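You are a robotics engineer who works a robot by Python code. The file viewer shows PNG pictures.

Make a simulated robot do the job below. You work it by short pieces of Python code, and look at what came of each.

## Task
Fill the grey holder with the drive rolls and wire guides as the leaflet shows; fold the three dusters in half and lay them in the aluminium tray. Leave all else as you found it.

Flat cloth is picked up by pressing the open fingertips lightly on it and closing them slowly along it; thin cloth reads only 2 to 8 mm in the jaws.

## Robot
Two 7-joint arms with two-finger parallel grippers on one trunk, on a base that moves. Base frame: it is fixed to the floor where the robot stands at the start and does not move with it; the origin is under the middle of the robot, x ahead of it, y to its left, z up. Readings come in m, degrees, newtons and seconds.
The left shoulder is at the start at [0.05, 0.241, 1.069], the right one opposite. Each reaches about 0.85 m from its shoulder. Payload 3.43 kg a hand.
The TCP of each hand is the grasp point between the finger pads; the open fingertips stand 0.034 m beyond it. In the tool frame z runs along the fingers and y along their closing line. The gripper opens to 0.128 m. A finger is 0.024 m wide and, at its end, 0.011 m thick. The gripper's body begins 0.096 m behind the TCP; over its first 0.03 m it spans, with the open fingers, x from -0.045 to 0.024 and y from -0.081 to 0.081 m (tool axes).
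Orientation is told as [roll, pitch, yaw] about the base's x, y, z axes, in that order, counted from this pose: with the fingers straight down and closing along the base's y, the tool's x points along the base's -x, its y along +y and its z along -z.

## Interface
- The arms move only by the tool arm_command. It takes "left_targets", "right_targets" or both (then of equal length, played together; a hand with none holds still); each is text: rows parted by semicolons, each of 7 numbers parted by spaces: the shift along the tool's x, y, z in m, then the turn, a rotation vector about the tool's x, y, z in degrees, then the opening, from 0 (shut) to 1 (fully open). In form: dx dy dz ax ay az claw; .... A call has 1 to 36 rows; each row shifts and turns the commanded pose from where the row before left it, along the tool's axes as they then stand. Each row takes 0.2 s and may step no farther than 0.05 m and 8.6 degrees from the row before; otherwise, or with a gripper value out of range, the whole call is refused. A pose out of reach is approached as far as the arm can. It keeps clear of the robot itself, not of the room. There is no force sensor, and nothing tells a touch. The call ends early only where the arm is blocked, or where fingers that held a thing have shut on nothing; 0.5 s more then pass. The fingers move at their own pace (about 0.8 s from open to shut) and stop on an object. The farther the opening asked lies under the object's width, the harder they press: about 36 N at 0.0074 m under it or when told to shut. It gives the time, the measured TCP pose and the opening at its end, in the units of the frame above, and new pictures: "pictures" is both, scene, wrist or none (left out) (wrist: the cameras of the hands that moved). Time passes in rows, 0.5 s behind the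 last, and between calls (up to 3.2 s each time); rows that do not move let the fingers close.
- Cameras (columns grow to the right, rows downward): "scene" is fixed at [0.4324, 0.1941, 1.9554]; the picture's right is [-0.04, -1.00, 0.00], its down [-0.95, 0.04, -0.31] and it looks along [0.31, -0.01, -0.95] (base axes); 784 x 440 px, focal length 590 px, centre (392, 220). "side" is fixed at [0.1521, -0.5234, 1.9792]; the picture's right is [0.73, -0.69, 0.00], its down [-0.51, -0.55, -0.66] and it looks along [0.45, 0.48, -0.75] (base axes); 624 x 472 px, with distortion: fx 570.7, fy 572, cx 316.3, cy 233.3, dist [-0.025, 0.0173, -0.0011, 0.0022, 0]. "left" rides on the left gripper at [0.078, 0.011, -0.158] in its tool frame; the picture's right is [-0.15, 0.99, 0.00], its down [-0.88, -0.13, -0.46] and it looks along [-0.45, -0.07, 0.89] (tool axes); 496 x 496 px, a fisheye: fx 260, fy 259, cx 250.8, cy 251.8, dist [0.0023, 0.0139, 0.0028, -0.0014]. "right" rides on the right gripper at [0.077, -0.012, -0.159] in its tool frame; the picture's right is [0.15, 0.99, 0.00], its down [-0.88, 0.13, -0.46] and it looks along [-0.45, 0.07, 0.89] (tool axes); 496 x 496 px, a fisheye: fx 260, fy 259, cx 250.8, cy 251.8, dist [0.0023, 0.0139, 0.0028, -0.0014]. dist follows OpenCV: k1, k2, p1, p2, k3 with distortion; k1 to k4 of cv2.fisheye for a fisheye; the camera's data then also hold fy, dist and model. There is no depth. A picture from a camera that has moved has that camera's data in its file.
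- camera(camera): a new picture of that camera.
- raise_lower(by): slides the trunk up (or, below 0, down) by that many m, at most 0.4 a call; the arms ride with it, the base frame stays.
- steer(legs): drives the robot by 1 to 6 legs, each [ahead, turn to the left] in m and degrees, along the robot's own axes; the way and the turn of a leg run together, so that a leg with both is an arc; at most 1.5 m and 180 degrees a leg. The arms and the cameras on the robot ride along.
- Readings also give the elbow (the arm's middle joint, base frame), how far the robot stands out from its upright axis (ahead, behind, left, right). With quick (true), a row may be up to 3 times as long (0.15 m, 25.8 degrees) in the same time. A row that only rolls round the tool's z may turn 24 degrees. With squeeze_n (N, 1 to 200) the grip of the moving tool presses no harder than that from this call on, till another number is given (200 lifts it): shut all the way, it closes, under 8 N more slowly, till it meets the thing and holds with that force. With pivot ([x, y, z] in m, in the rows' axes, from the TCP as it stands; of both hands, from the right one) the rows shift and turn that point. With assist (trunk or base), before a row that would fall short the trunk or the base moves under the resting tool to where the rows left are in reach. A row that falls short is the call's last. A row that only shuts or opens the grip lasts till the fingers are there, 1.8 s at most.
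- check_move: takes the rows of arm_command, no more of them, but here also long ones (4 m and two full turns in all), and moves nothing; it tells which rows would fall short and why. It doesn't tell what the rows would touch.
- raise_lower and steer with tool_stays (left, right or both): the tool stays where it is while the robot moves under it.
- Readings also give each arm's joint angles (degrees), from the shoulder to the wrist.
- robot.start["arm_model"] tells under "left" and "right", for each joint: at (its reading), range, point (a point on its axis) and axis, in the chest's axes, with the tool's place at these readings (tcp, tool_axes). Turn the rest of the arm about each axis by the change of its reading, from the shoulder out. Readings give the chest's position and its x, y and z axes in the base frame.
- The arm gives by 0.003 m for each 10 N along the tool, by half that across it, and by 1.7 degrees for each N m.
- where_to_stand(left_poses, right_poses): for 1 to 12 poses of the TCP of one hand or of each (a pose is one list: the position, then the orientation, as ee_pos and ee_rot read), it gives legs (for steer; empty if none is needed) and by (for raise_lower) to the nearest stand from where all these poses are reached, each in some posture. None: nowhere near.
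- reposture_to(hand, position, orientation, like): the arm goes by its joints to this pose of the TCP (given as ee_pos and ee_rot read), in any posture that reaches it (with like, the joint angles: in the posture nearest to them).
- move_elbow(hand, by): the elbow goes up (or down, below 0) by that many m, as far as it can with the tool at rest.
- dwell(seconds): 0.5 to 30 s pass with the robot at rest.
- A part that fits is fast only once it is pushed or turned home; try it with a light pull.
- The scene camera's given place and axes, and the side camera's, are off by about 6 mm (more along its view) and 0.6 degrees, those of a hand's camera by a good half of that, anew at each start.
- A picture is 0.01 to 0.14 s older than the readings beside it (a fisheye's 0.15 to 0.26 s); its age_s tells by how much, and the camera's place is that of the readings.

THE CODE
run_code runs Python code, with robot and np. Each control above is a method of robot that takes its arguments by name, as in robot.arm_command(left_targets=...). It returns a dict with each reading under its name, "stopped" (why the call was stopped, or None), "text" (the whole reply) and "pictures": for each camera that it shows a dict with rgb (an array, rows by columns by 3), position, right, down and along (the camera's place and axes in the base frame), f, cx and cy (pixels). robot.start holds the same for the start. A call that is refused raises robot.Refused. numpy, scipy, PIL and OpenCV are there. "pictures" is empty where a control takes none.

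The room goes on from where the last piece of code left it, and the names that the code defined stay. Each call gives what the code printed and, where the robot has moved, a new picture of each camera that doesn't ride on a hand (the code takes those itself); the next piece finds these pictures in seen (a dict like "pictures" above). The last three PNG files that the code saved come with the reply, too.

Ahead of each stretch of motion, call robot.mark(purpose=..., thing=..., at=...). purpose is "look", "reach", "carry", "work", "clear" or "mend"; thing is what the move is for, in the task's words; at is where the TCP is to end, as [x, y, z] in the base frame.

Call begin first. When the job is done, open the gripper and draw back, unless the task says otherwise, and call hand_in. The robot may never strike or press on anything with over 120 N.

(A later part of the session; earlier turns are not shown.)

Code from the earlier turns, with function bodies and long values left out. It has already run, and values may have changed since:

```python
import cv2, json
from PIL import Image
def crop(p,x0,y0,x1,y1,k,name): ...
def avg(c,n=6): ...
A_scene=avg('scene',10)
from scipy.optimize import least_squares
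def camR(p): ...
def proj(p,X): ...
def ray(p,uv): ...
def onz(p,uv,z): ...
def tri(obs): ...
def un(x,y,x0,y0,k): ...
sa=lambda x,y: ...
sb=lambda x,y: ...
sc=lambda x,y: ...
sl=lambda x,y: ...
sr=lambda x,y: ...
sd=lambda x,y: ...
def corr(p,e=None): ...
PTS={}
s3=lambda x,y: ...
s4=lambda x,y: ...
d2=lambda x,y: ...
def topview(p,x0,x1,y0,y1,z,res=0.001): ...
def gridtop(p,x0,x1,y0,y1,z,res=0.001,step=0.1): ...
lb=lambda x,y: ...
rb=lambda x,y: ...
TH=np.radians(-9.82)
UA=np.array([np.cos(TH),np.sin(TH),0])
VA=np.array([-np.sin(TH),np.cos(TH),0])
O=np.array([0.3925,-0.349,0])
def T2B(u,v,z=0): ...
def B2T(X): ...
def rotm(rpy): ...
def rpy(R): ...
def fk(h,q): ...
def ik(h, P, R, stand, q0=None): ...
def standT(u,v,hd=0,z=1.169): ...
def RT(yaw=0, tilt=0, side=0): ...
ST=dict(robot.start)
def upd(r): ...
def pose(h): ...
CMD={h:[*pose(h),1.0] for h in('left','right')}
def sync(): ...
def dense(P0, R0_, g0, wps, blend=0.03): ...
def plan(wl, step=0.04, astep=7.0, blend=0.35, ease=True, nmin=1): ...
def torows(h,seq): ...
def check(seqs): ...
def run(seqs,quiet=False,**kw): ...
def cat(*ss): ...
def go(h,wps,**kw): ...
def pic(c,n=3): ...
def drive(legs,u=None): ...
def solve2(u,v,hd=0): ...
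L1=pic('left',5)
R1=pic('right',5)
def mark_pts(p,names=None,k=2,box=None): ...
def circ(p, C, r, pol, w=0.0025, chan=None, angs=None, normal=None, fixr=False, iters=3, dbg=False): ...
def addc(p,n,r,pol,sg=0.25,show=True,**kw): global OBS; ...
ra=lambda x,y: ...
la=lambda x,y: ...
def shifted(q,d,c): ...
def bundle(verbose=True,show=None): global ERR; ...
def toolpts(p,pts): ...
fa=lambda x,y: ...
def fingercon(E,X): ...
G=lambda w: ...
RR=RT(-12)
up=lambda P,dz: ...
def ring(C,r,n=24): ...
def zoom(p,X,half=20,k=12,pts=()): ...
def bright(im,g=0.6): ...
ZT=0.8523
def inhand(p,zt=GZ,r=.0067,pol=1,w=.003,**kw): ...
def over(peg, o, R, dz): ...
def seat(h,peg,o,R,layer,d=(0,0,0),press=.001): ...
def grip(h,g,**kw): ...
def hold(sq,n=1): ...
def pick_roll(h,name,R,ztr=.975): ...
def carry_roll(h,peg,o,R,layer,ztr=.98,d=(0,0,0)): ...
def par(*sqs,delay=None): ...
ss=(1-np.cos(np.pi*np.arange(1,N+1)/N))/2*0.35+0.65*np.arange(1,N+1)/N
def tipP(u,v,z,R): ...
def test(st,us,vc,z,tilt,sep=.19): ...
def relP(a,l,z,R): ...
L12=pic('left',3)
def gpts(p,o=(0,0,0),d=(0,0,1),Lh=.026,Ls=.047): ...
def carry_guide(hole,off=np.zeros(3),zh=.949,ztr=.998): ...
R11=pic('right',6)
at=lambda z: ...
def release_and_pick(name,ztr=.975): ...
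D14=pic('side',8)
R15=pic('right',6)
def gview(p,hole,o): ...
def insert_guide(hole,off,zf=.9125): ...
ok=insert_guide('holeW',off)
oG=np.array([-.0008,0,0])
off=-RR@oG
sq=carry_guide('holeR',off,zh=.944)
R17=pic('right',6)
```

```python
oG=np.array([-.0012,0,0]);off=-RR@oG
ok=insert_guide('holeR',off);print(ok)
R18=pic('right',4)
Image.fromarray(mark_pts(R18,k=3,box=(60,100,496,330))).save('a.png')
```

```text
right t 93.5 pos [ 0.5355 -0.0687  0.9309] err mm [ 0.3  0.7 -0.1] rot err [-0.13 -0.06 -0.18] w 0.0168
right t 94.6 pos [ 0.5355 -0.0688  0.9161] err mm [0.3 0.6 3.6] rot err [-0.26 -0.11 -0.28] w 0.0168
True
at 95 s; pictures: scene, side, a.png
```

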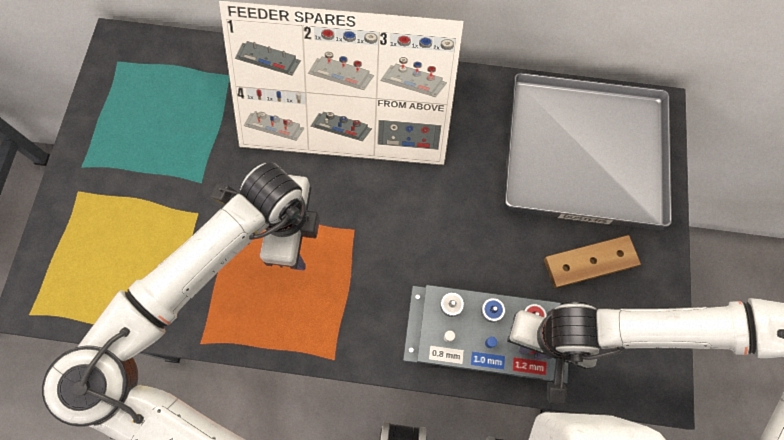

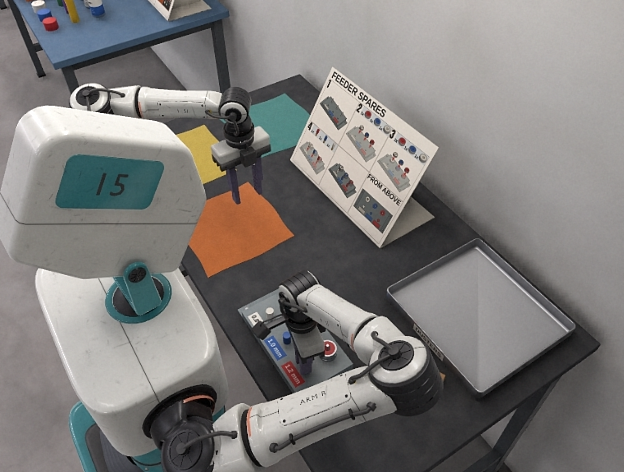

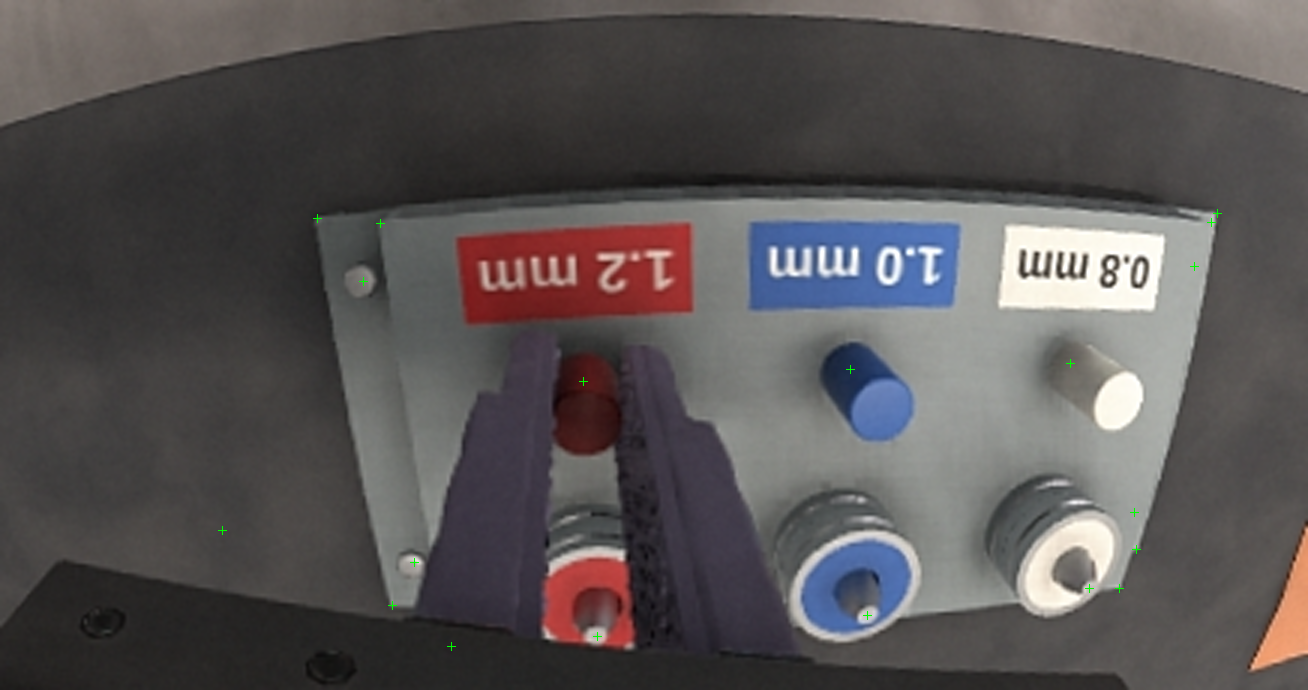

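```python
def rel(X): t=B2T(X);return np.array([t[0]+.2295,t[1]-.3698,t[2]])
q=corr(L12)
for name,uv in dict(pelv_front=(209,660),pelv_c=(165,607),pelv_back=(75,612),hipmotor=(140,556),thigh_front=(298,612),thigh_top=(245,487),chest_teal=(118,745)).items():
    d=ray(q,un(*uv,0,0,2))[0];o=[]
    for l in(.12,.17,.22,.26):
        t=((.3698+l)-B2T(q['position'])[1])/(d@VA);o.append(rel(q['position']+t*d).round(3))
    print(name,o)
Image.fromarray(bright(cv2.resize(L12['rgb'][220:440,0:180],None,fx=5,fy=5,interpolation=cv2.INTER_CUBIC),.8)).save('a.png')
Image.fromarray(bright(cv2.resize(np.vstack([R11['rgb'][0:120,80:400],R17['rgb'][0:120,130:450],R1['rgb'][0:120,176:496]]),None,fx=4,fy=4,interpolation=cv2.INTER_CUBIC),.8)).save('b.png')
crop(D14,0,250,260,472,5,'c.png')
```

```text
pelv_front [array([0.091, 0.12 , 0.838]), array([0.147, 0.17 , 0.892]), array([0.202, 0.22 , 0.946]), array([0.247, 0.26 , 0.99 ])]
pelv_c [array([-0.036,  0.12 ,  0.737]), array([0.04 , 0.17 , 0.808]), array([0.117, 0.22 , 0.879]), array([0.178, 0.26 , 0.935])]
pelv_back [array([-0.224,  0.12 ,  0.739]), array([-0.118,  0.17 ,  0.809]), array([-0.011,  0.22 ,  0.88 ]), array([0.075, 0.26 , 0.936])]
hipmotor [array([-0.19 ,  0.12 ,  0.592]), array([-0.089,  0.17 ,  0.686]), array([0.012, 0.22 , 0.78 ]), array([0.093, 0.26 , 0.855])]
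thigh_front [array([0.174, 0.12 , 0.764]), array([0.216, 0.17 , 0.83 ]), array([0.259, 0.22 , 0.897]), array([0.293, 0.26 , 0.95 ])]
thigh_top [array([-0.084,  0.12 ,  0.371]), array([0.   , 0.17 , 0.501]), array([0.084, 0.22 , 0.631]), array([0.151, 0.26 , 0.734])]
chest_teal [array([0.036, 0.12 , 0.958]), array([0.101, 0.17 , 0.993]), array([0.165, 0.22 , 1.028]), array([0.217, 0.26 , 1.056])]
at 95 s; pictures: a.png, b.png, c.png
```

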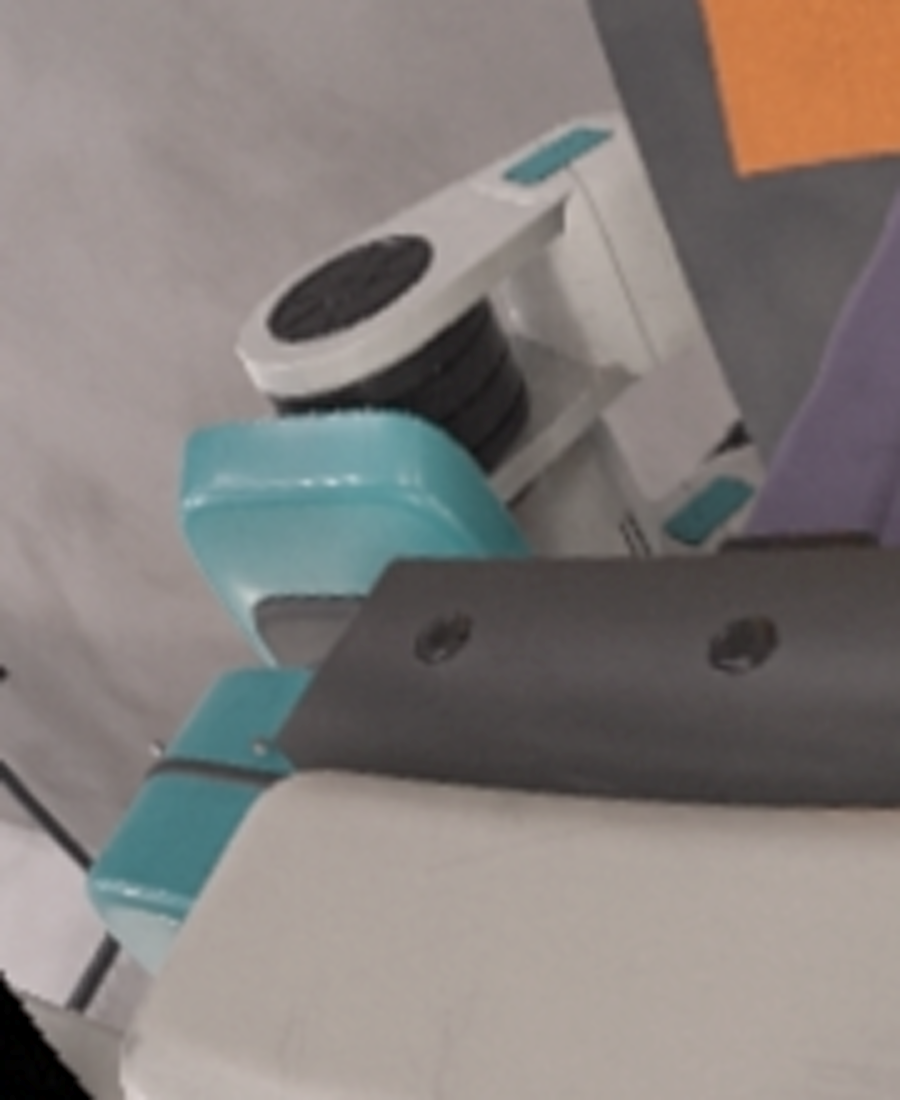

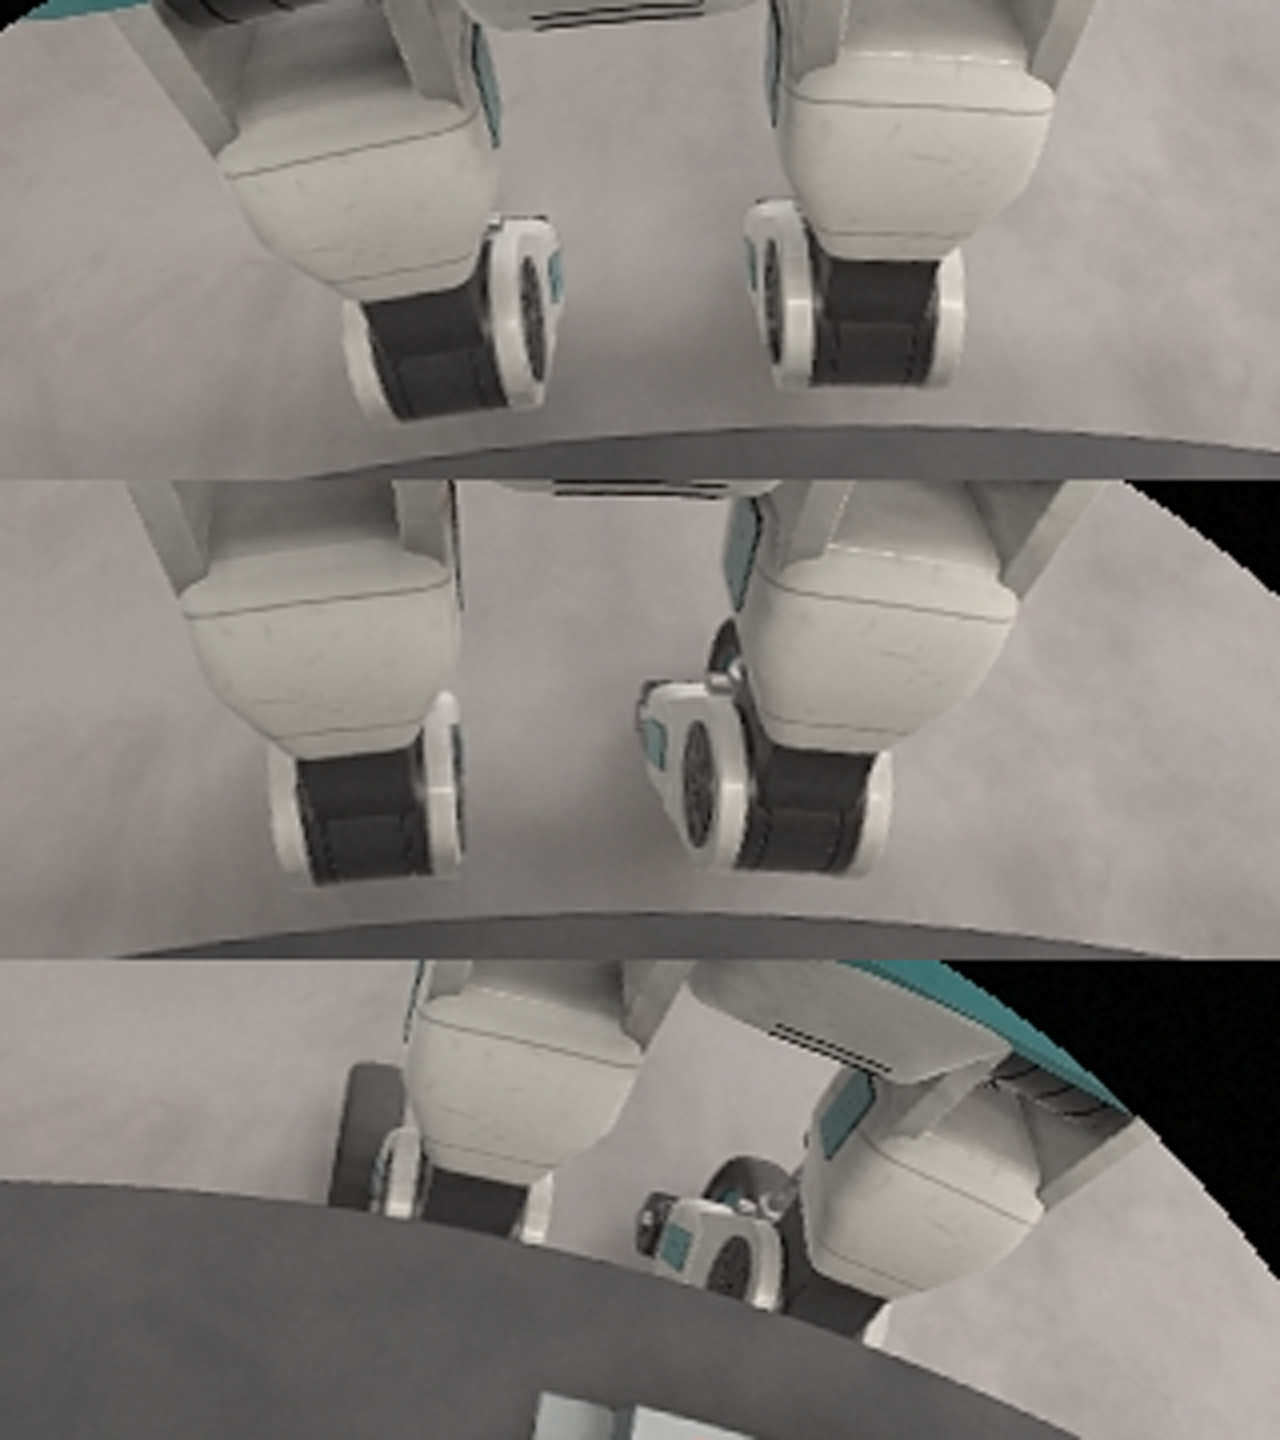

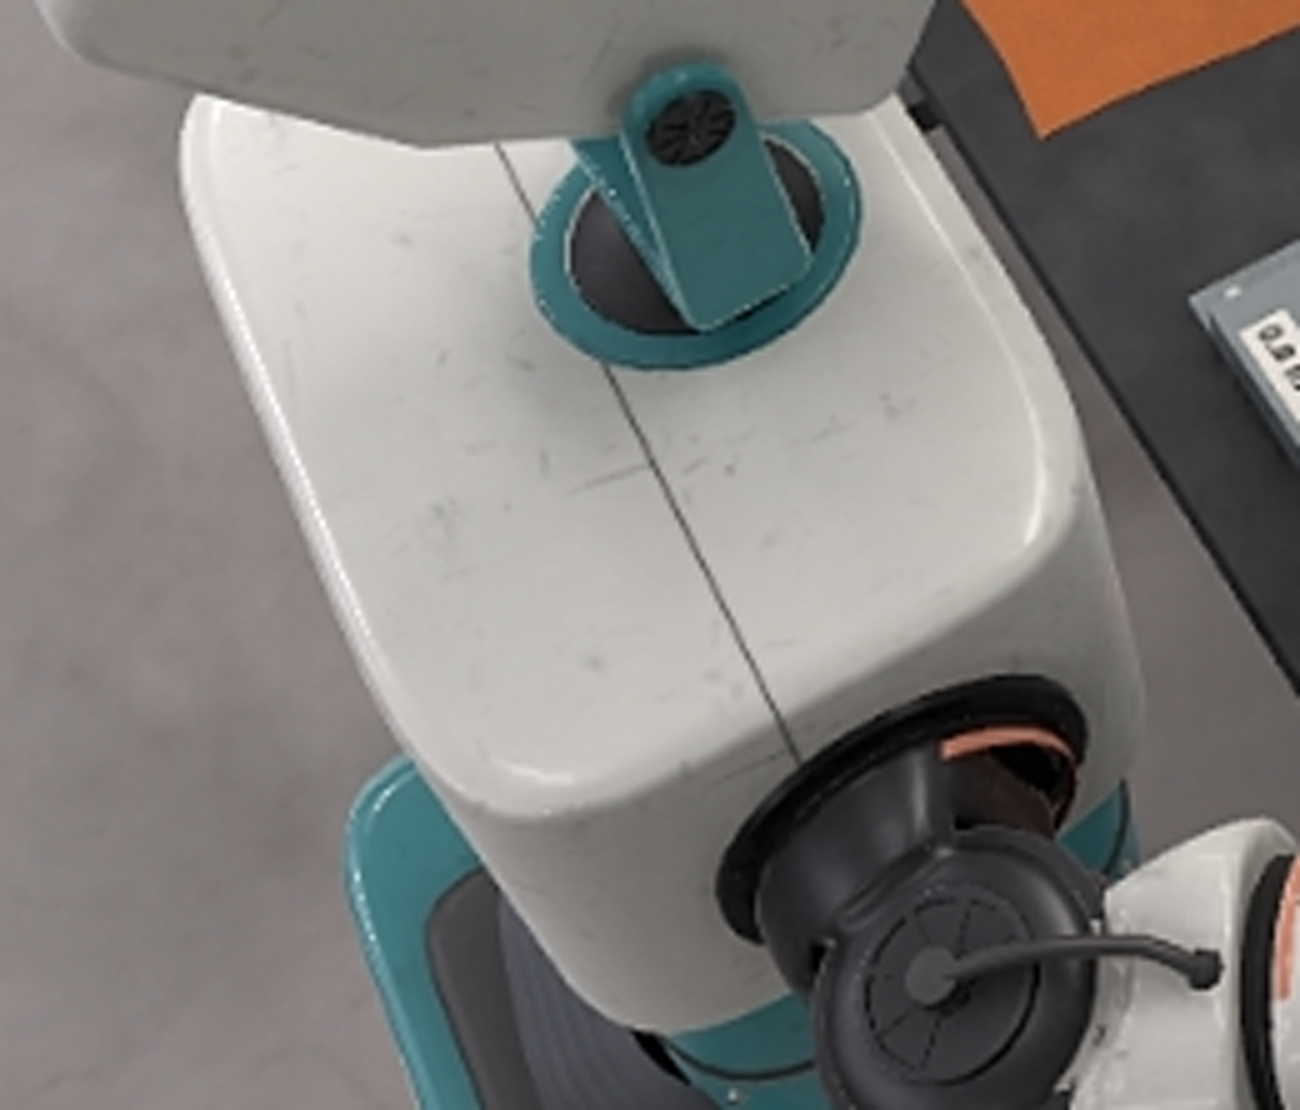

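```python
def topT(p,u0,u1,v0,v1,z,res=0.001):
    q=corr(p);us=np.arange(u1,u0,-res);vs=np.arange(v1,v0,-res)
    U,V=np.meshgrid(us,vs,indexing='ij')
    X=O+U.reshape(-1,1)*UA+V.reshape(-1,1)*VA;X[:,2]=z
    uv=proj(q,X).astype(np.float32)
    return cv2.remap(p['rgb'],uv[:,0].reshape(U.shape),uv[:,1].reshape(U.shape),cv2.INTER_CUBIC),us,vs
HUE={'orange':(5,17),'yellow':(19,32),'green':(75,95)}
def cmask(im,c):
    hsv=cv2.cvtColor(im,cv2.COLOR_RGB2HSV);lo,hi=HUE[c]
    m=((hsv[...,0]>=lo)&(hsv[...,0]<=hi)&(hsv[...,1]>(70 if c=='green' else 105))&(hsv[...,2]>45)).astype(np.uint8)
    m=cv2.morphologyEx(m,cv2.MORPH_OPEN,np.ones((3,3)))
    n,lab,stt,_=cv2.connectedComponentsWithStats(m)
    return lab==1+np.argmax(stt[1:,4])
def outline(p,c,z=None,box=(-.05,.72,0,1.3),step=.03):
    im,us,vs=topT(p,*box,ZT+.002 if z is None else z);m=cmask(im,c)
    cols=np.where(m.any(0))[0];rows=np.where(m.any(1))[0]
    print(c,'area',m.sum()*1e-6,'u',us[rows[-1]].round(3),us[rows[0]].round(3),'v',vs[cols[-1]].round(3),vs[cols[0]].round(3))
    for j in np.linspace(cols[0]+20,cols[-1]-20,7).astype(int):
        r=np.where(m[:,j])[0];print('  v %.3f: u %.3f..%.3f mid %.4f len %.3f'%(vs[j],us[r[-1]],us[r[0]],(us[r[-1]]+us[r[0]])/2,us[r[0]]-us[r[-1]]))
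    for i in np.linspace(rows[0]+20,rows[-1]-20,3).astype(int):
        r=np.where(m[i])[0];print('  u %.3f: v %.3f..%.3f'%(us[i],vs[r[-1]],vs[r[0]]))
    return m
outline(L1,'orange');outline(A_scene,'orange');outline(A_scene,'yellow');outline(A_scene,'green')
release_and_pick(None)
Rn=lambda h,tilt=0:RT(270 if h=='left' else -270,tilt)
P=CMD['right'][0];A=np.array([P[0],P[1],.99]);B=T2B(-.2295+.43,.37-.097,1.0)
rowsR=[(up(P,dz),CMD['right'][1],G(.034)) for dz in(.015,.042,A[2]-P[2])]+[(A+(B-A)*s,RT(-12-258*s),G(.05)) for s in ss]
sl_=plan({'left':[(T2B(-.2295+.43,.37+.097,1.0),Rn('left'),G(.05))]},step=.035)
sq=par({'right':rowsR},sl_,delay={'left':9})
print(len(sq['left']),check(sq))
```

```text
orange area 0.063245 u 0.029 0.291 v 0.643 0.9
  v 0.880: u 0.032..0.282 mid 0.1570 len 0.250
  v 0.844: u 0.037..0.284 mid 0.1605 len 0.247
  v 0.808: u 0.037..0.289 mid 0.1630 len 0.252
  v 0.772: u 0.036..0.291 mid 0.1635 len 0.255
  v 0.736: u 0.037..0.288 mid 0.1625 len 0.251
  v 0.700: u 0.037..0.284 mid 0.1605 len 0.247
  v 0.663: u 0.032..0.284 mid 0.1580 len 0.252
  u 0.271: v 0.649..0.899
  u 0.160: v 0.643..0.898
  u 0.049: v 0.650..0.899
orange area 0.061575 u 0.028 0.292 v 0.642 0.901
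  v 0.881: u 0.031..0.283 mid 0.1570 len 0.252
  v 0.845: u 0.036..0.285 mid 0.1605 len 0.249
  v 0.808: u 0.036..0.290 mid 0.1630 len 0.254
  v 0.772: u 0.035..0.292 mid 0.1635 len 0.257
  v 0.735: u 0.036..0.289 mid 0.1625 len 0.253
  v 0.699: u 0.052..0.285 mid 0.1685 len 0.233
  v 0.662: u 0.096..0.285 mid 0.1905 len 0.189
  u 0.272: v 0.648..0.900
  u 0.160: v 0.642..0.899
  u 0.048: v 0.711..0.900
yellow area 0.064257 u 0.025 0.295 v 0.96 1.229
  v 1.209: u 0.041..0.291 mid 0.1660 len 0.250
  v 1.171: u 0.043..0.292 mid 0.1675 len 0.249
  v 1.133: u 0.040..0.293 mid 0.1665 len 0.253
  v 1.095: u 0.037..0.295 mid 0.1660 len 0.258
  v 1.057: u 0.036..0.290 mid 0.1630 len 0.254
  v 1.019: u 0.032..0.282 mid 0.1570 len 0.250
  v 0.980: u 0.027..0.279 mid 0.1530 len 0.252
  u 0.275: v 0.960..1.211
  u 0.160: v 0.961..1.220
  u 0.045: v 0.977..1.229
green area 0.06270099999999999 u 0.342 0.602 v 0.96 1.219
  v 1.199: u 0.346..0.596 mid 0.4710 len 0.250
  v 1.163: u 0.351..0.596 mid 0.4735 len 0.245
  v 1.126: u 0.349..0.600 mid 0.4745 len 0.251
  v 1.090: u 0.348..0.601 mid 0.4745 len 0.253
  v 1.053: u 0.349..0.599 mid 0.4740 len 0.250
  v 1.017: u 0.347..0.593 mid 0.4700 len 0.246
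  v 0.980: u 0.342..0.593 mid 0.4675 len 0.251
  u 0.582: v 0.967..1.214
  u 0.472: v 0.961..1.215
  u 0.362: v 0.970..1.218
right t 95.5 pos [ 0.5355 -0.0687  0.916 ] err mm [ 0.3  0.7 -0.1] rot err [-0.26 -0.11 -0.28] w 0.0335
18 every row is in reach
at 96 s; pictures: scene, side
```

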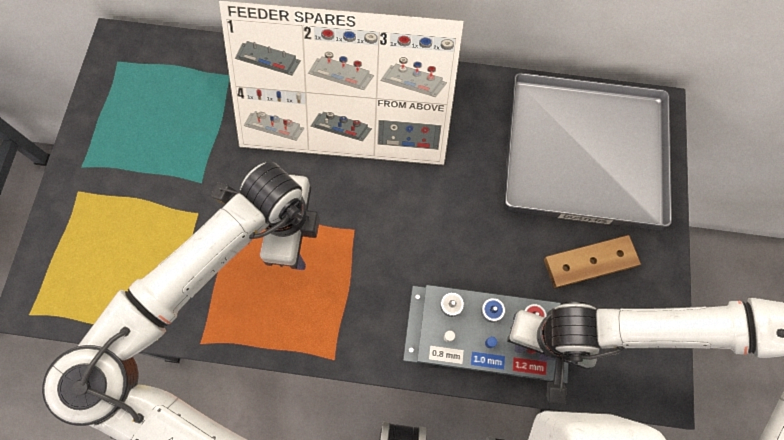

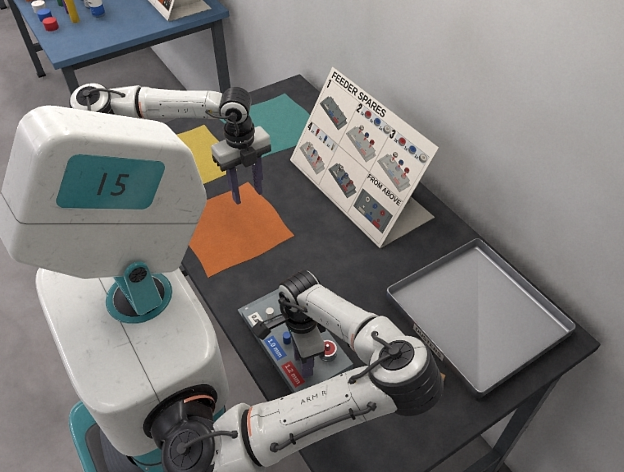

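```python
robot.mark(purpose='reach',thing='orange duster',at=T2B(.16,.675,1.0).tolist())
run(sq,quick=True)
print(ST['left_joint angles'],ST['right_joint angles'])
def solveZ(u,v,th,b=.25,hd=0):
    tg=standT(u,v,hd);h0=ST['robot x, y, heading'][2]
    t1=np.degrees(TH)+th-h0;t3=tg[2]-(np.degrees(TH)+th)
    mk=lambda p:[[float(p[0]),float(t1)],[float(p[1]),0.],[b,float(t3)]]
    s=least_squares(lambda p:np.array(drive(mk(p))[:2])-tg[:2],[-.3,.4]).x
    return mk(s)
def sweep(legs):
    u=tuple(ST['robot x, y, heading']);out=[]
    for a,t in legs:
        for f in np.linspace(0,1,8)[1:]:
            x,y,h=drive([[a*f,t*f]],u);out.append([*B2T([x,y])[:2],h-np.degrees(TH)])
        u=drive([[a,t]],u)
    out=np.array(out);hh=np.radians(out[:,2])
    cl=max((out[:,0]+cx*np.cos(hh)-cy*np.sin(hh)).max() for cx,cy in[(.11,.22),(.11,-.22),(-.28,.22),(-.28,-.22)])
    return 'u %.2f..%.2f v %.2f..%.2f hips to u=%.3f'%(out[:,0].min(),out[:,0].max(),out[:,1].min(),out[:,1].max(),cl)
for th in(60,70,80,90):
    legs=solveZ(-.27,.772,th,b=.15);print(np.round(legs,3).tolist(),sweep(legs))
```

```text
right t 99.6 pos [ 0.6368 -0.1144  1.0004] err mm [ 0.2 -0.2  0.4] rot err [ 0.38 -0.17  0.32] w 0.0495
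left t 99.6 pos [0.6699 0.0766 0.9992] err mm [ 0.2 -0.4 -0.8] rot err [ 0.08 -0.12  0.22] w 0.0499
[120.6, 26.4, -115.4, 103.1, -65.2, 74.7, 157.7] [133.6, 16.9, -132.3, 102.2, -49.3, 61.6, 148.0]
[[-0.643, 60.28], [0.734, 0.0], [0.15, -60.0]] u -0.76..-0.27 v 0.06..0.77 hips to u=-0.136
[[-0.475, 70.28], [0.613, 0.0], [0.15, -70.0]] u -0.60..-0.27 v 0.12..0.77 hips to u=-0.123
[[-0.335, 80.28], [0.519, 0.0], [0.15, -80.0]] u -0.47..-0.27 v 0.17..0.77 hips to u=-0.113
[[-0.214, 90.28], [0.442, 0.0], [0.15, -90.0]] u -0.37..-0.26 v 0.23..0.77 hips to u=-0.091
at 100 s; pictures: scene, side
```

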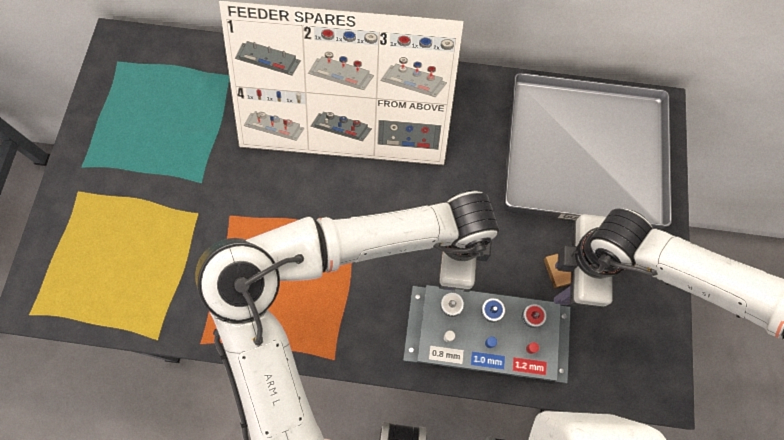

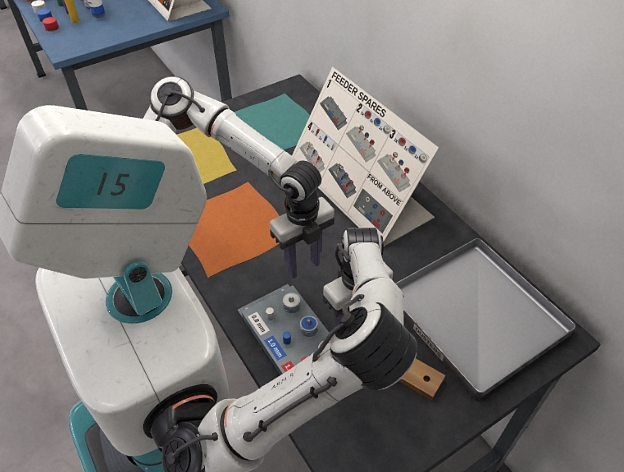

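```python
legs=solveZ(-.27,.772,90,b=.15)
robot.mark(purpose='reach',thing='orange duster',at=T2B(.16,.675,1.0).tolist())
r=upd(robot.steer(legs=legs));print(r['stopped'],ST['clock'])
sync();STAND=2
def where(): print('base',B2T(ST['robot x, y, heading'][:2])[:2],ST['robot x, y, heading'][2]-np.degrees(TH),'L',B2T(CMD['left'][0]),'R',B2T(CMD['right'][0]),'chest z',ST['chest position'][2])
where()
La=pic('left',3);Ra=pic('right',3)
Image.fromarray(np.hstack([La['rgb'],Ra['rgb']])).save('a.png')
outline(La,'orange');outline(Ra,'orange');
```

```text
None 109.8
base [-0.2506  0.7553] -2.4800000000000004 L [0.1829 0.8426 0.9996] R [0.1756 0.6489 1.    ] chest z 1.1683
orange area 0.046509999999999996 u 0.031 0.293 v 0.643 0.901
  v 0.881: u 0.034..0.284 mid 0.1590 len 0.250
  v 0.845: u 0.039..0.286 mid 0.1625 len 0.247
  v 0.809: u 0.039..0.291 mid 0.1650 len 0.252
  v 0.772: u 0.038..0.293 mid 0.1655 len 0.255
  v 0.736: u 0.113..0.290 mid 0.2015 len 0.177
  v 0.700: u 0.098..0.229 mid 0.1635 len 0.131
  v 0.663: u 0.082..0.235 mid 0.1585 len 0.153
  u 0.273: v 0.747..0.900
  u 0.162: v 0.643..0.899
  u 0.051: v 0.750..0.900
orange area 0.031714 u 0.033 0.292 v 0.643 0.84
  v 0.820: u 0.083..0.229 mid 0.1560 len 0.146
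  v 0.794: u 0.094..0.225 mid 0.1595 len 0.131
  v 0.768: u 0.105..0.292 mid 0.1985 len 0.187
  v 0.742: u 0.038..0.290 mid 0.1640 len 0.252
  v 0.716: u 0.039..0.287 mid 0.1630 len 0.248
  v 0.690: u 0.037..0.285 mid 0.1610 len 0.248
  v 0.663: u 0.034..0.286 mid 0.1600 len 0.252
  u 0.272: v 0.650..0.750
  u 0.163: v 0.643..0.838
  u 0.053: v 0.650..0.737
at 110 s; pictures: scene, side, a.png
```

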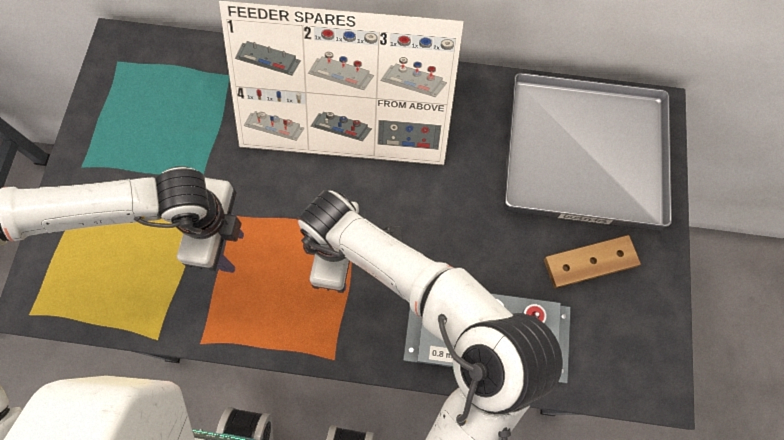

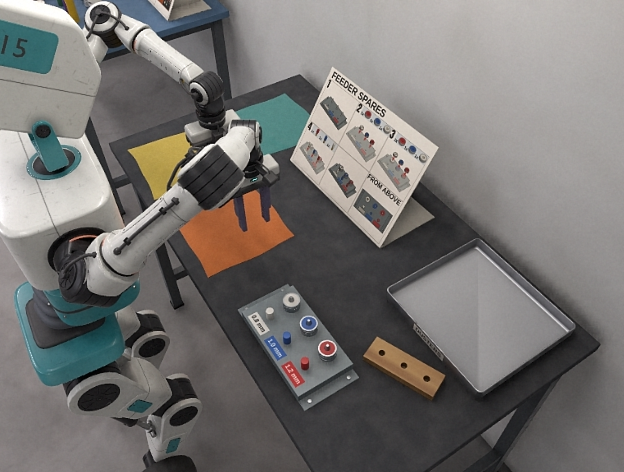

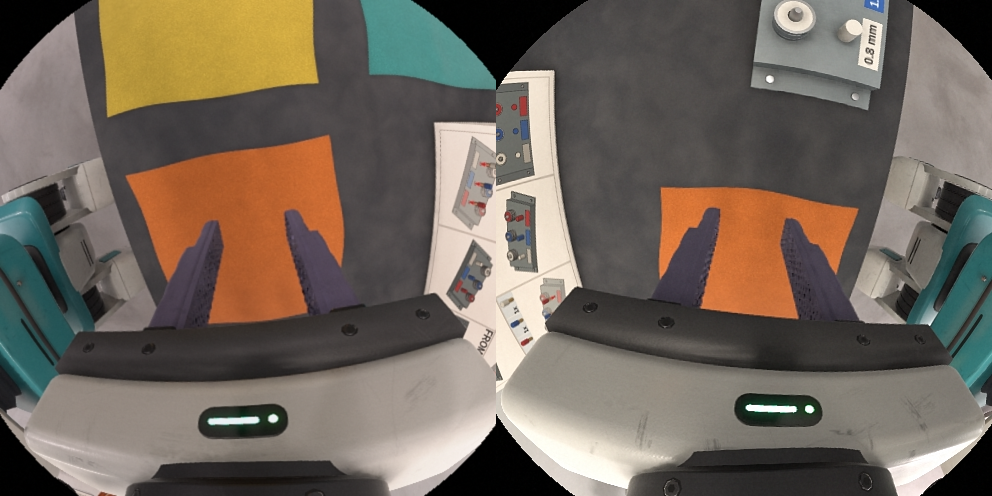

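```python
def pairT(u,vl,vr,z,tilt=0,g=None,ul=0,ur=0):
    return {'left':(tipP(u+ul,vl,z,Rn('left',tilt)),Rn('left',tilt),g),'right':(tipP(u+ur,vr,z,Rn('right',tilt)),Rn('right',tilt),g)}
def pl(wps,**kw): return plan({h:[w[h] for w in wps] for h in('left','right')},**kw)
def rowsof(wps): return {h:[w[h] for w in wps] for h in('left','right')}
U0,VL,VR=.161,.869,.673
g=G(.05)
sq=cat(pl([pairT(U0,VL,VR,ZT+.05,0,g),pairT(U0,VL,VR,ZT+.014,0,g)],step=.035),rowsof([pairT(U0,VL,VR,ZT+dz,0,g) for dz in(.006,.002,0,0)]))
print(check(sq))
robot.mark(purpose='reach',thing='orange duster',at=sq['right'][-1][0].tolist())
run(sq)
Lb=pic('left',3);Rb=pic('right',3)
Image.fromarray(np.hstack([Lb['rgb'],Rb['rgb']])).save('a.png')
print(ST['left_joint angles'],ST['right_joint angles'])
```

```text
every row is in reach
left t 112.0 pos [0.6996 0.4794 0.8861] err mm [ 0.2 -0.4 -0.2] rot err [ 0.28 -0.15 -0.18] w 0.0499
right t 112.0 pos [0.666  0.2867 0.8866] err mm [0.1 0.  0.3] rot err [0.12 0.08 0.02] w 0.0495
[111.2, 29.0, -124.1, 111.1, -79.8, 62.4, 166.1] [122.7, 7.9, -138.4, 104.0, -58.3, 46.2, 156.1]
at 112 s; pictures: scene, side, a.png
```

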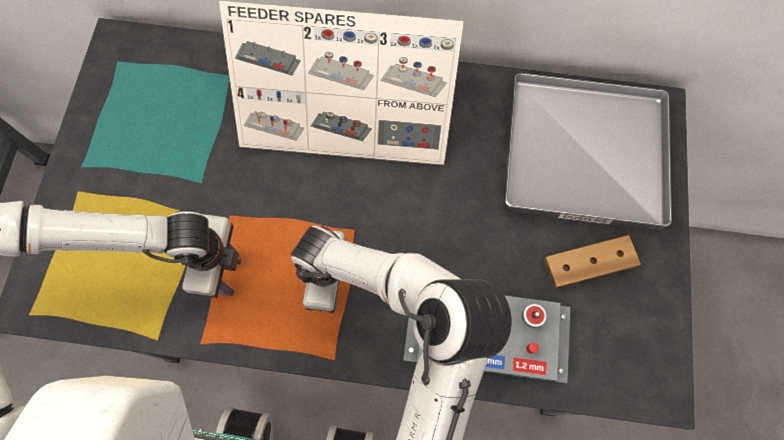

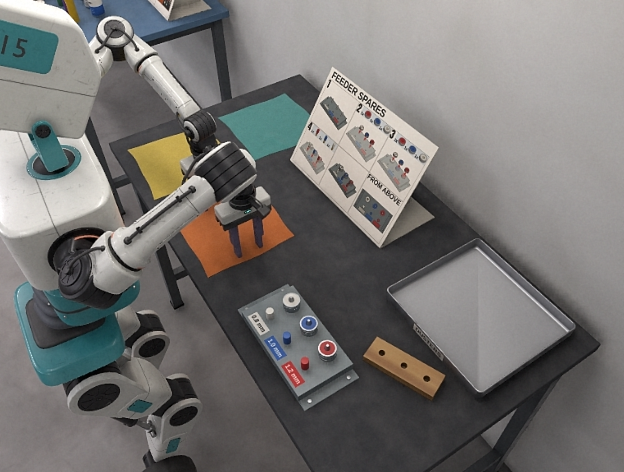

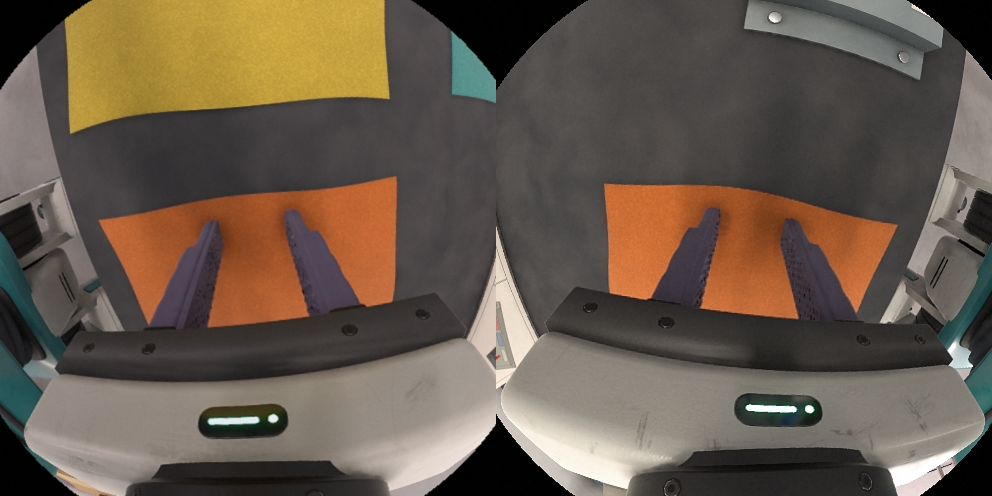

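```python
run(rowsof([pairT(U0,VL,VR,ZT-.002,0,g)]))
e=[pose(h)[0][2]-CMD[h][0][2] for h in CMD];print(e)
def close_slow(w0=.05):
    ws=np.r_[np.arange(w0-.006,.008,-.006),0]
    return run({h:[(CMD[h][0],CMD[h][1],G(w)) for w in ws]+[(CMD[h][0],CMD[h][1],0)] for h in CMD})
if min(e)>.0008:
    robot.mark(purpose='work',thing='orange duster',at=CMD['right'][0].tolist())
    close_slow()
    Lb=pic('left',3);Rb=pic('right',3)
    Image.fromarray(cv2.resize(np.hstack([Lb['rgb'][100:340,60:440],Rb['rgb'][100:340,60:440]]),None,fx=2,fy=2,interpolation=cv2.INTER_CUBIC)).save('a.png')
```

```text
left t 112.4 pos [0.6995 0.4794 0.8857] err mm [ 0.1 -0.4  1.4] rot err [ 0.26 -0.25 -0.18] w 0.0499
right t 112.4 pos [0.666  0.2866 0.886 ] err mm [ 0.1 -0.1  1.7] rot err [ 0.1  -0.02  0.02] w 0.0495
[np.float64(0.0014000000000000679), np.float64(0.0017000000000000348)]
left t 120.8 pos [0.6992 0.479  0.8858] err mm [-0.2 -0.8  1.5] rot err [ 0.1  -0.02  0.12] w 0.0
right t 120.8 pos [0.6663 0.2869 0.886 ] err mm [0.4 0.2 1.7] rot err [ 0.06 -0.21 -0.08] w 0.0023
at 121 s; pictures: scene, side, a.png
```

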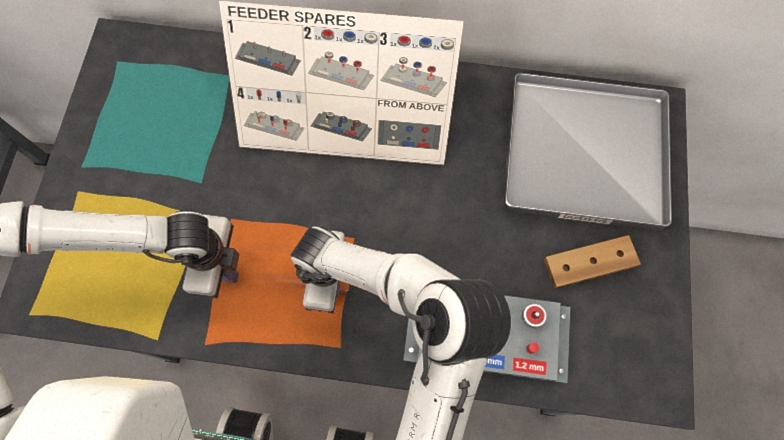

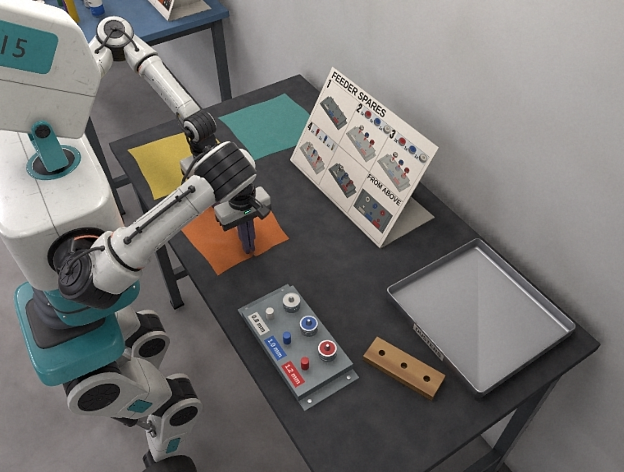

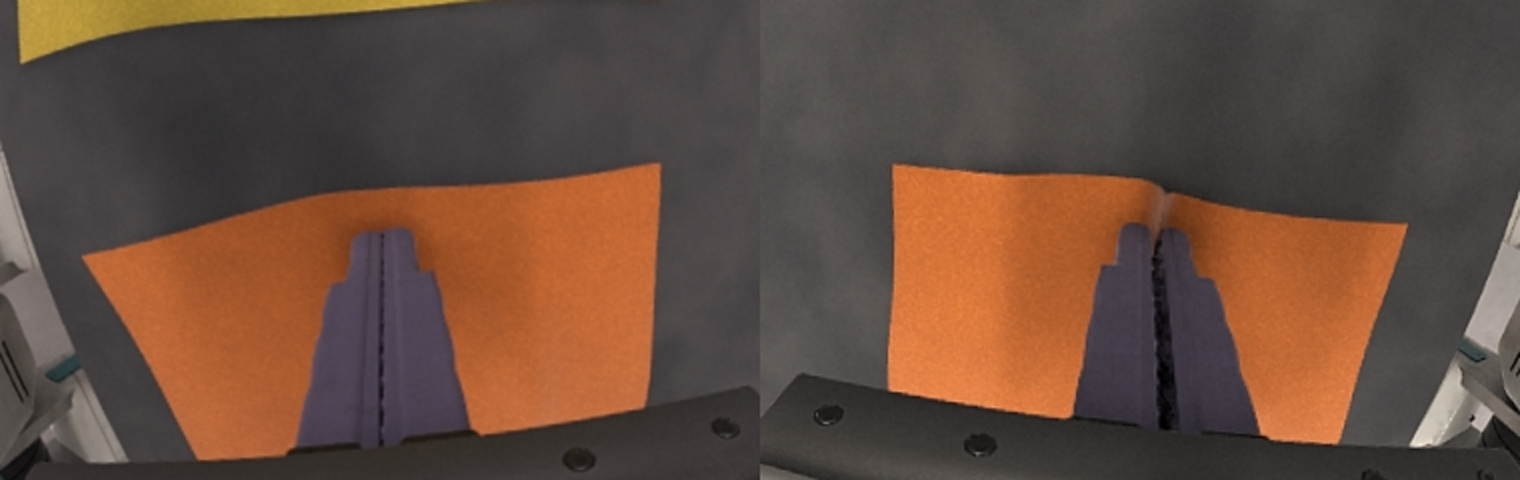

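```python
Sb=pic('scene',4)
def gridT(p,u0,u1,v0,v1,z,res=.0005,step=.05):
    im,us,vs=topT(p,u0,u1,v0,v1,z,res);im=im.copy()
    for x in np.arange(np.ceil(u0/step)*step,u1,step):
        r=int(round((u1-x)/res));cv2.line(im,(0,r),(im.shape[1],r),(0,255,255),1);cv2.putText(im,f'{x:.2f}',(2,r-2),0,.45,(255,255,255))
    for y in np.arange(np.ceil(v0/step)*step,v1,step):
        c=int(round((v1-y)/res));cv2.line(im,(c,0),(c,im.shape[0]),(0,255,255),1);cv2.putText(im,f'{y:.2f}',(c+2,12),0,.45,(255,255,255))
    return im
Image.fromarray(np.hstack([gridT(p,0,.32,.62,.93,ZT+.001,.0006) for p in(Lb,Sb,Rb)])).save('a.png')
Image.fromarray(np.hstack([zoom(p,toolpts(p,[(0.02,0,.034)])[0],36,10) for p in(Lb,Rb)])).save('b.png')
```

```text
at 121 s; pictures: a.png, b.png
```

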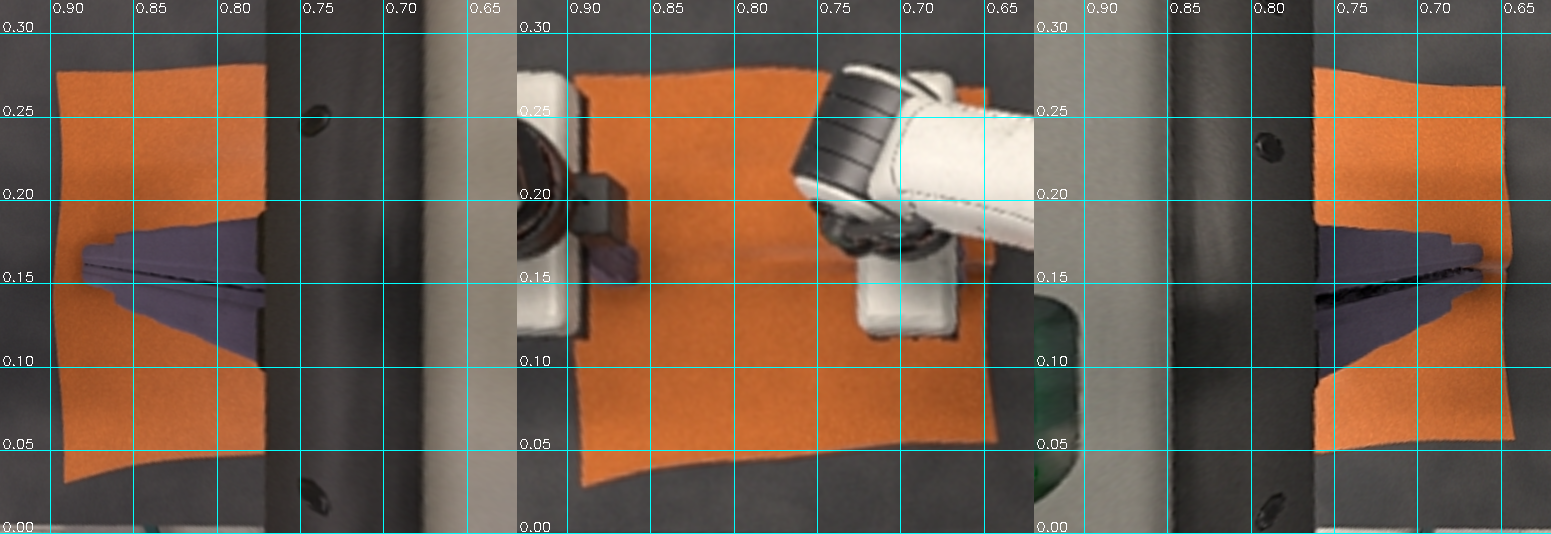

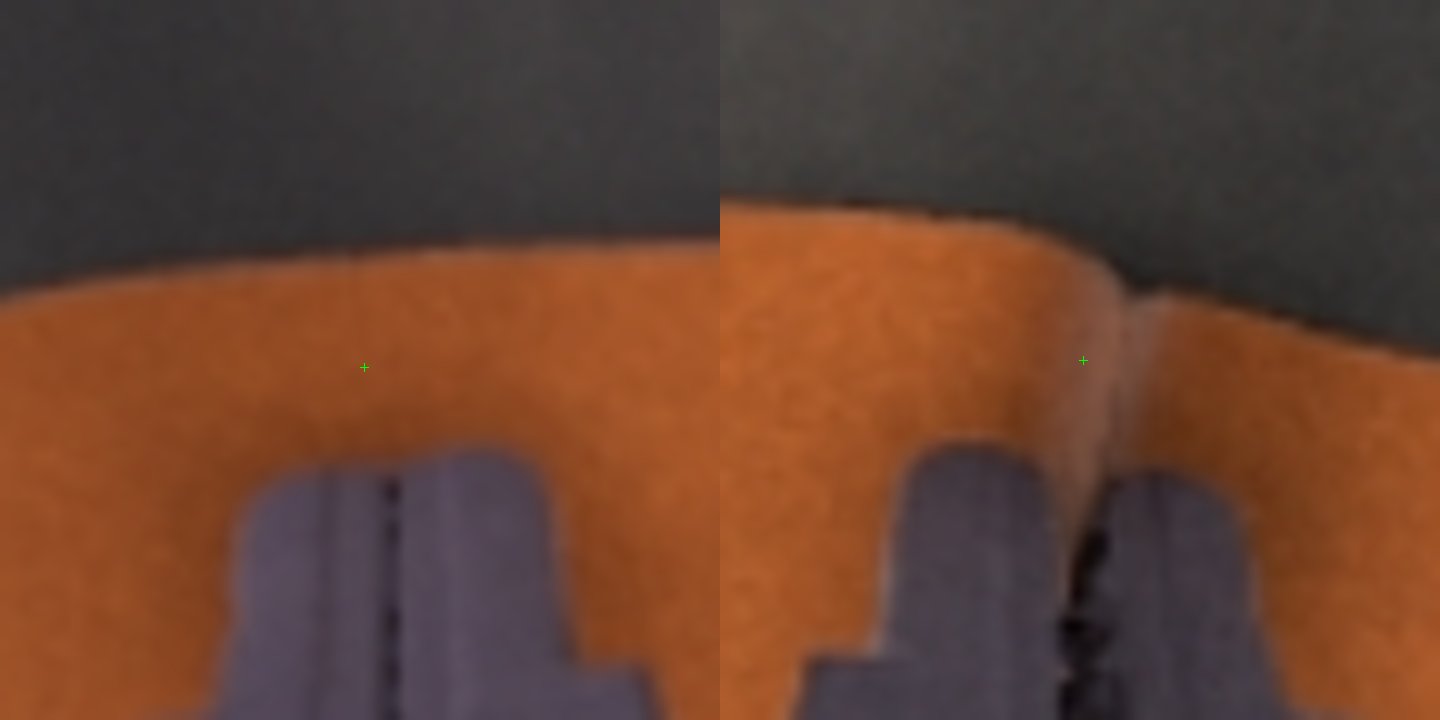

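```python
def sync1(h): CMD[h][0],CMD[h][1]=pose(h)
robot.mark(purpose='mend',thing='orange duster',at=pairT(.157,VL,VR,ZT)['left'][0].tolist())
one=lambda h,wps:{h:[w[h] for w in wps]}
run(one('left',[pairT(.158,VL,VR,ZT+.006,0,0),pairT(.157,VL,VR,ZT+.008,0,G(.056)),pairT(.157,VL,VR,ZT+.008,0,G(.056))]))
sync1('left')
run(one('left',[pairT(.157,VL,VR,ZT+dz,0,G(.056)) for dz in(.003,-.001,-.004)]))
def close_flow(hs,w0,dw=.005,dz=.0001):
    ws=np.r_[np.arange(w0-dw,.009,-dw),0]
    s={h:[(CMD[h][0]-[0,0,dz*(i+1)],CMD[h][1],G(w)) for i,w in enumerate(ws)] for h in hs}
    return run(hold(s,1))
close_flow(['left'],.056)
Lb=pic('left',3);Sb=pic('scene',3);Rb=pic('right',3)
Image.fromarray(np.hstack([gridT(p,0,.32,.62,.93,ZT+.001,.0006) for p in(Lb,Sb,Rb)])).save('a.png')
Image.fromarray(np.hstack([zoom(p,toolpts(p,[(0.02,0,.034)])[0],36,10) for p in(Lb,Rb)])).save('b.png')
```

```text
left t 121.8 pos [0.6947 0.4804 0.8944] err mm [-0.7 -0.1  0.1] rot err [ 0.08 -0.12  0.02] w 0.0562
left t 122.7 pos [0.6961 0.4805 0.8857] err mm [0.7 0.  3.4] rot err [ 0.18 -0.13  0.12] w 0.0562
left t 126.0 pos [0.6957 0.4797 0.8856] err mm [ 0.3 -0.8  4.3] rot err [0.13 0.18 0.12] w 0.0023
at 126 s; pictures: scene, side, a.png, b.png
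```

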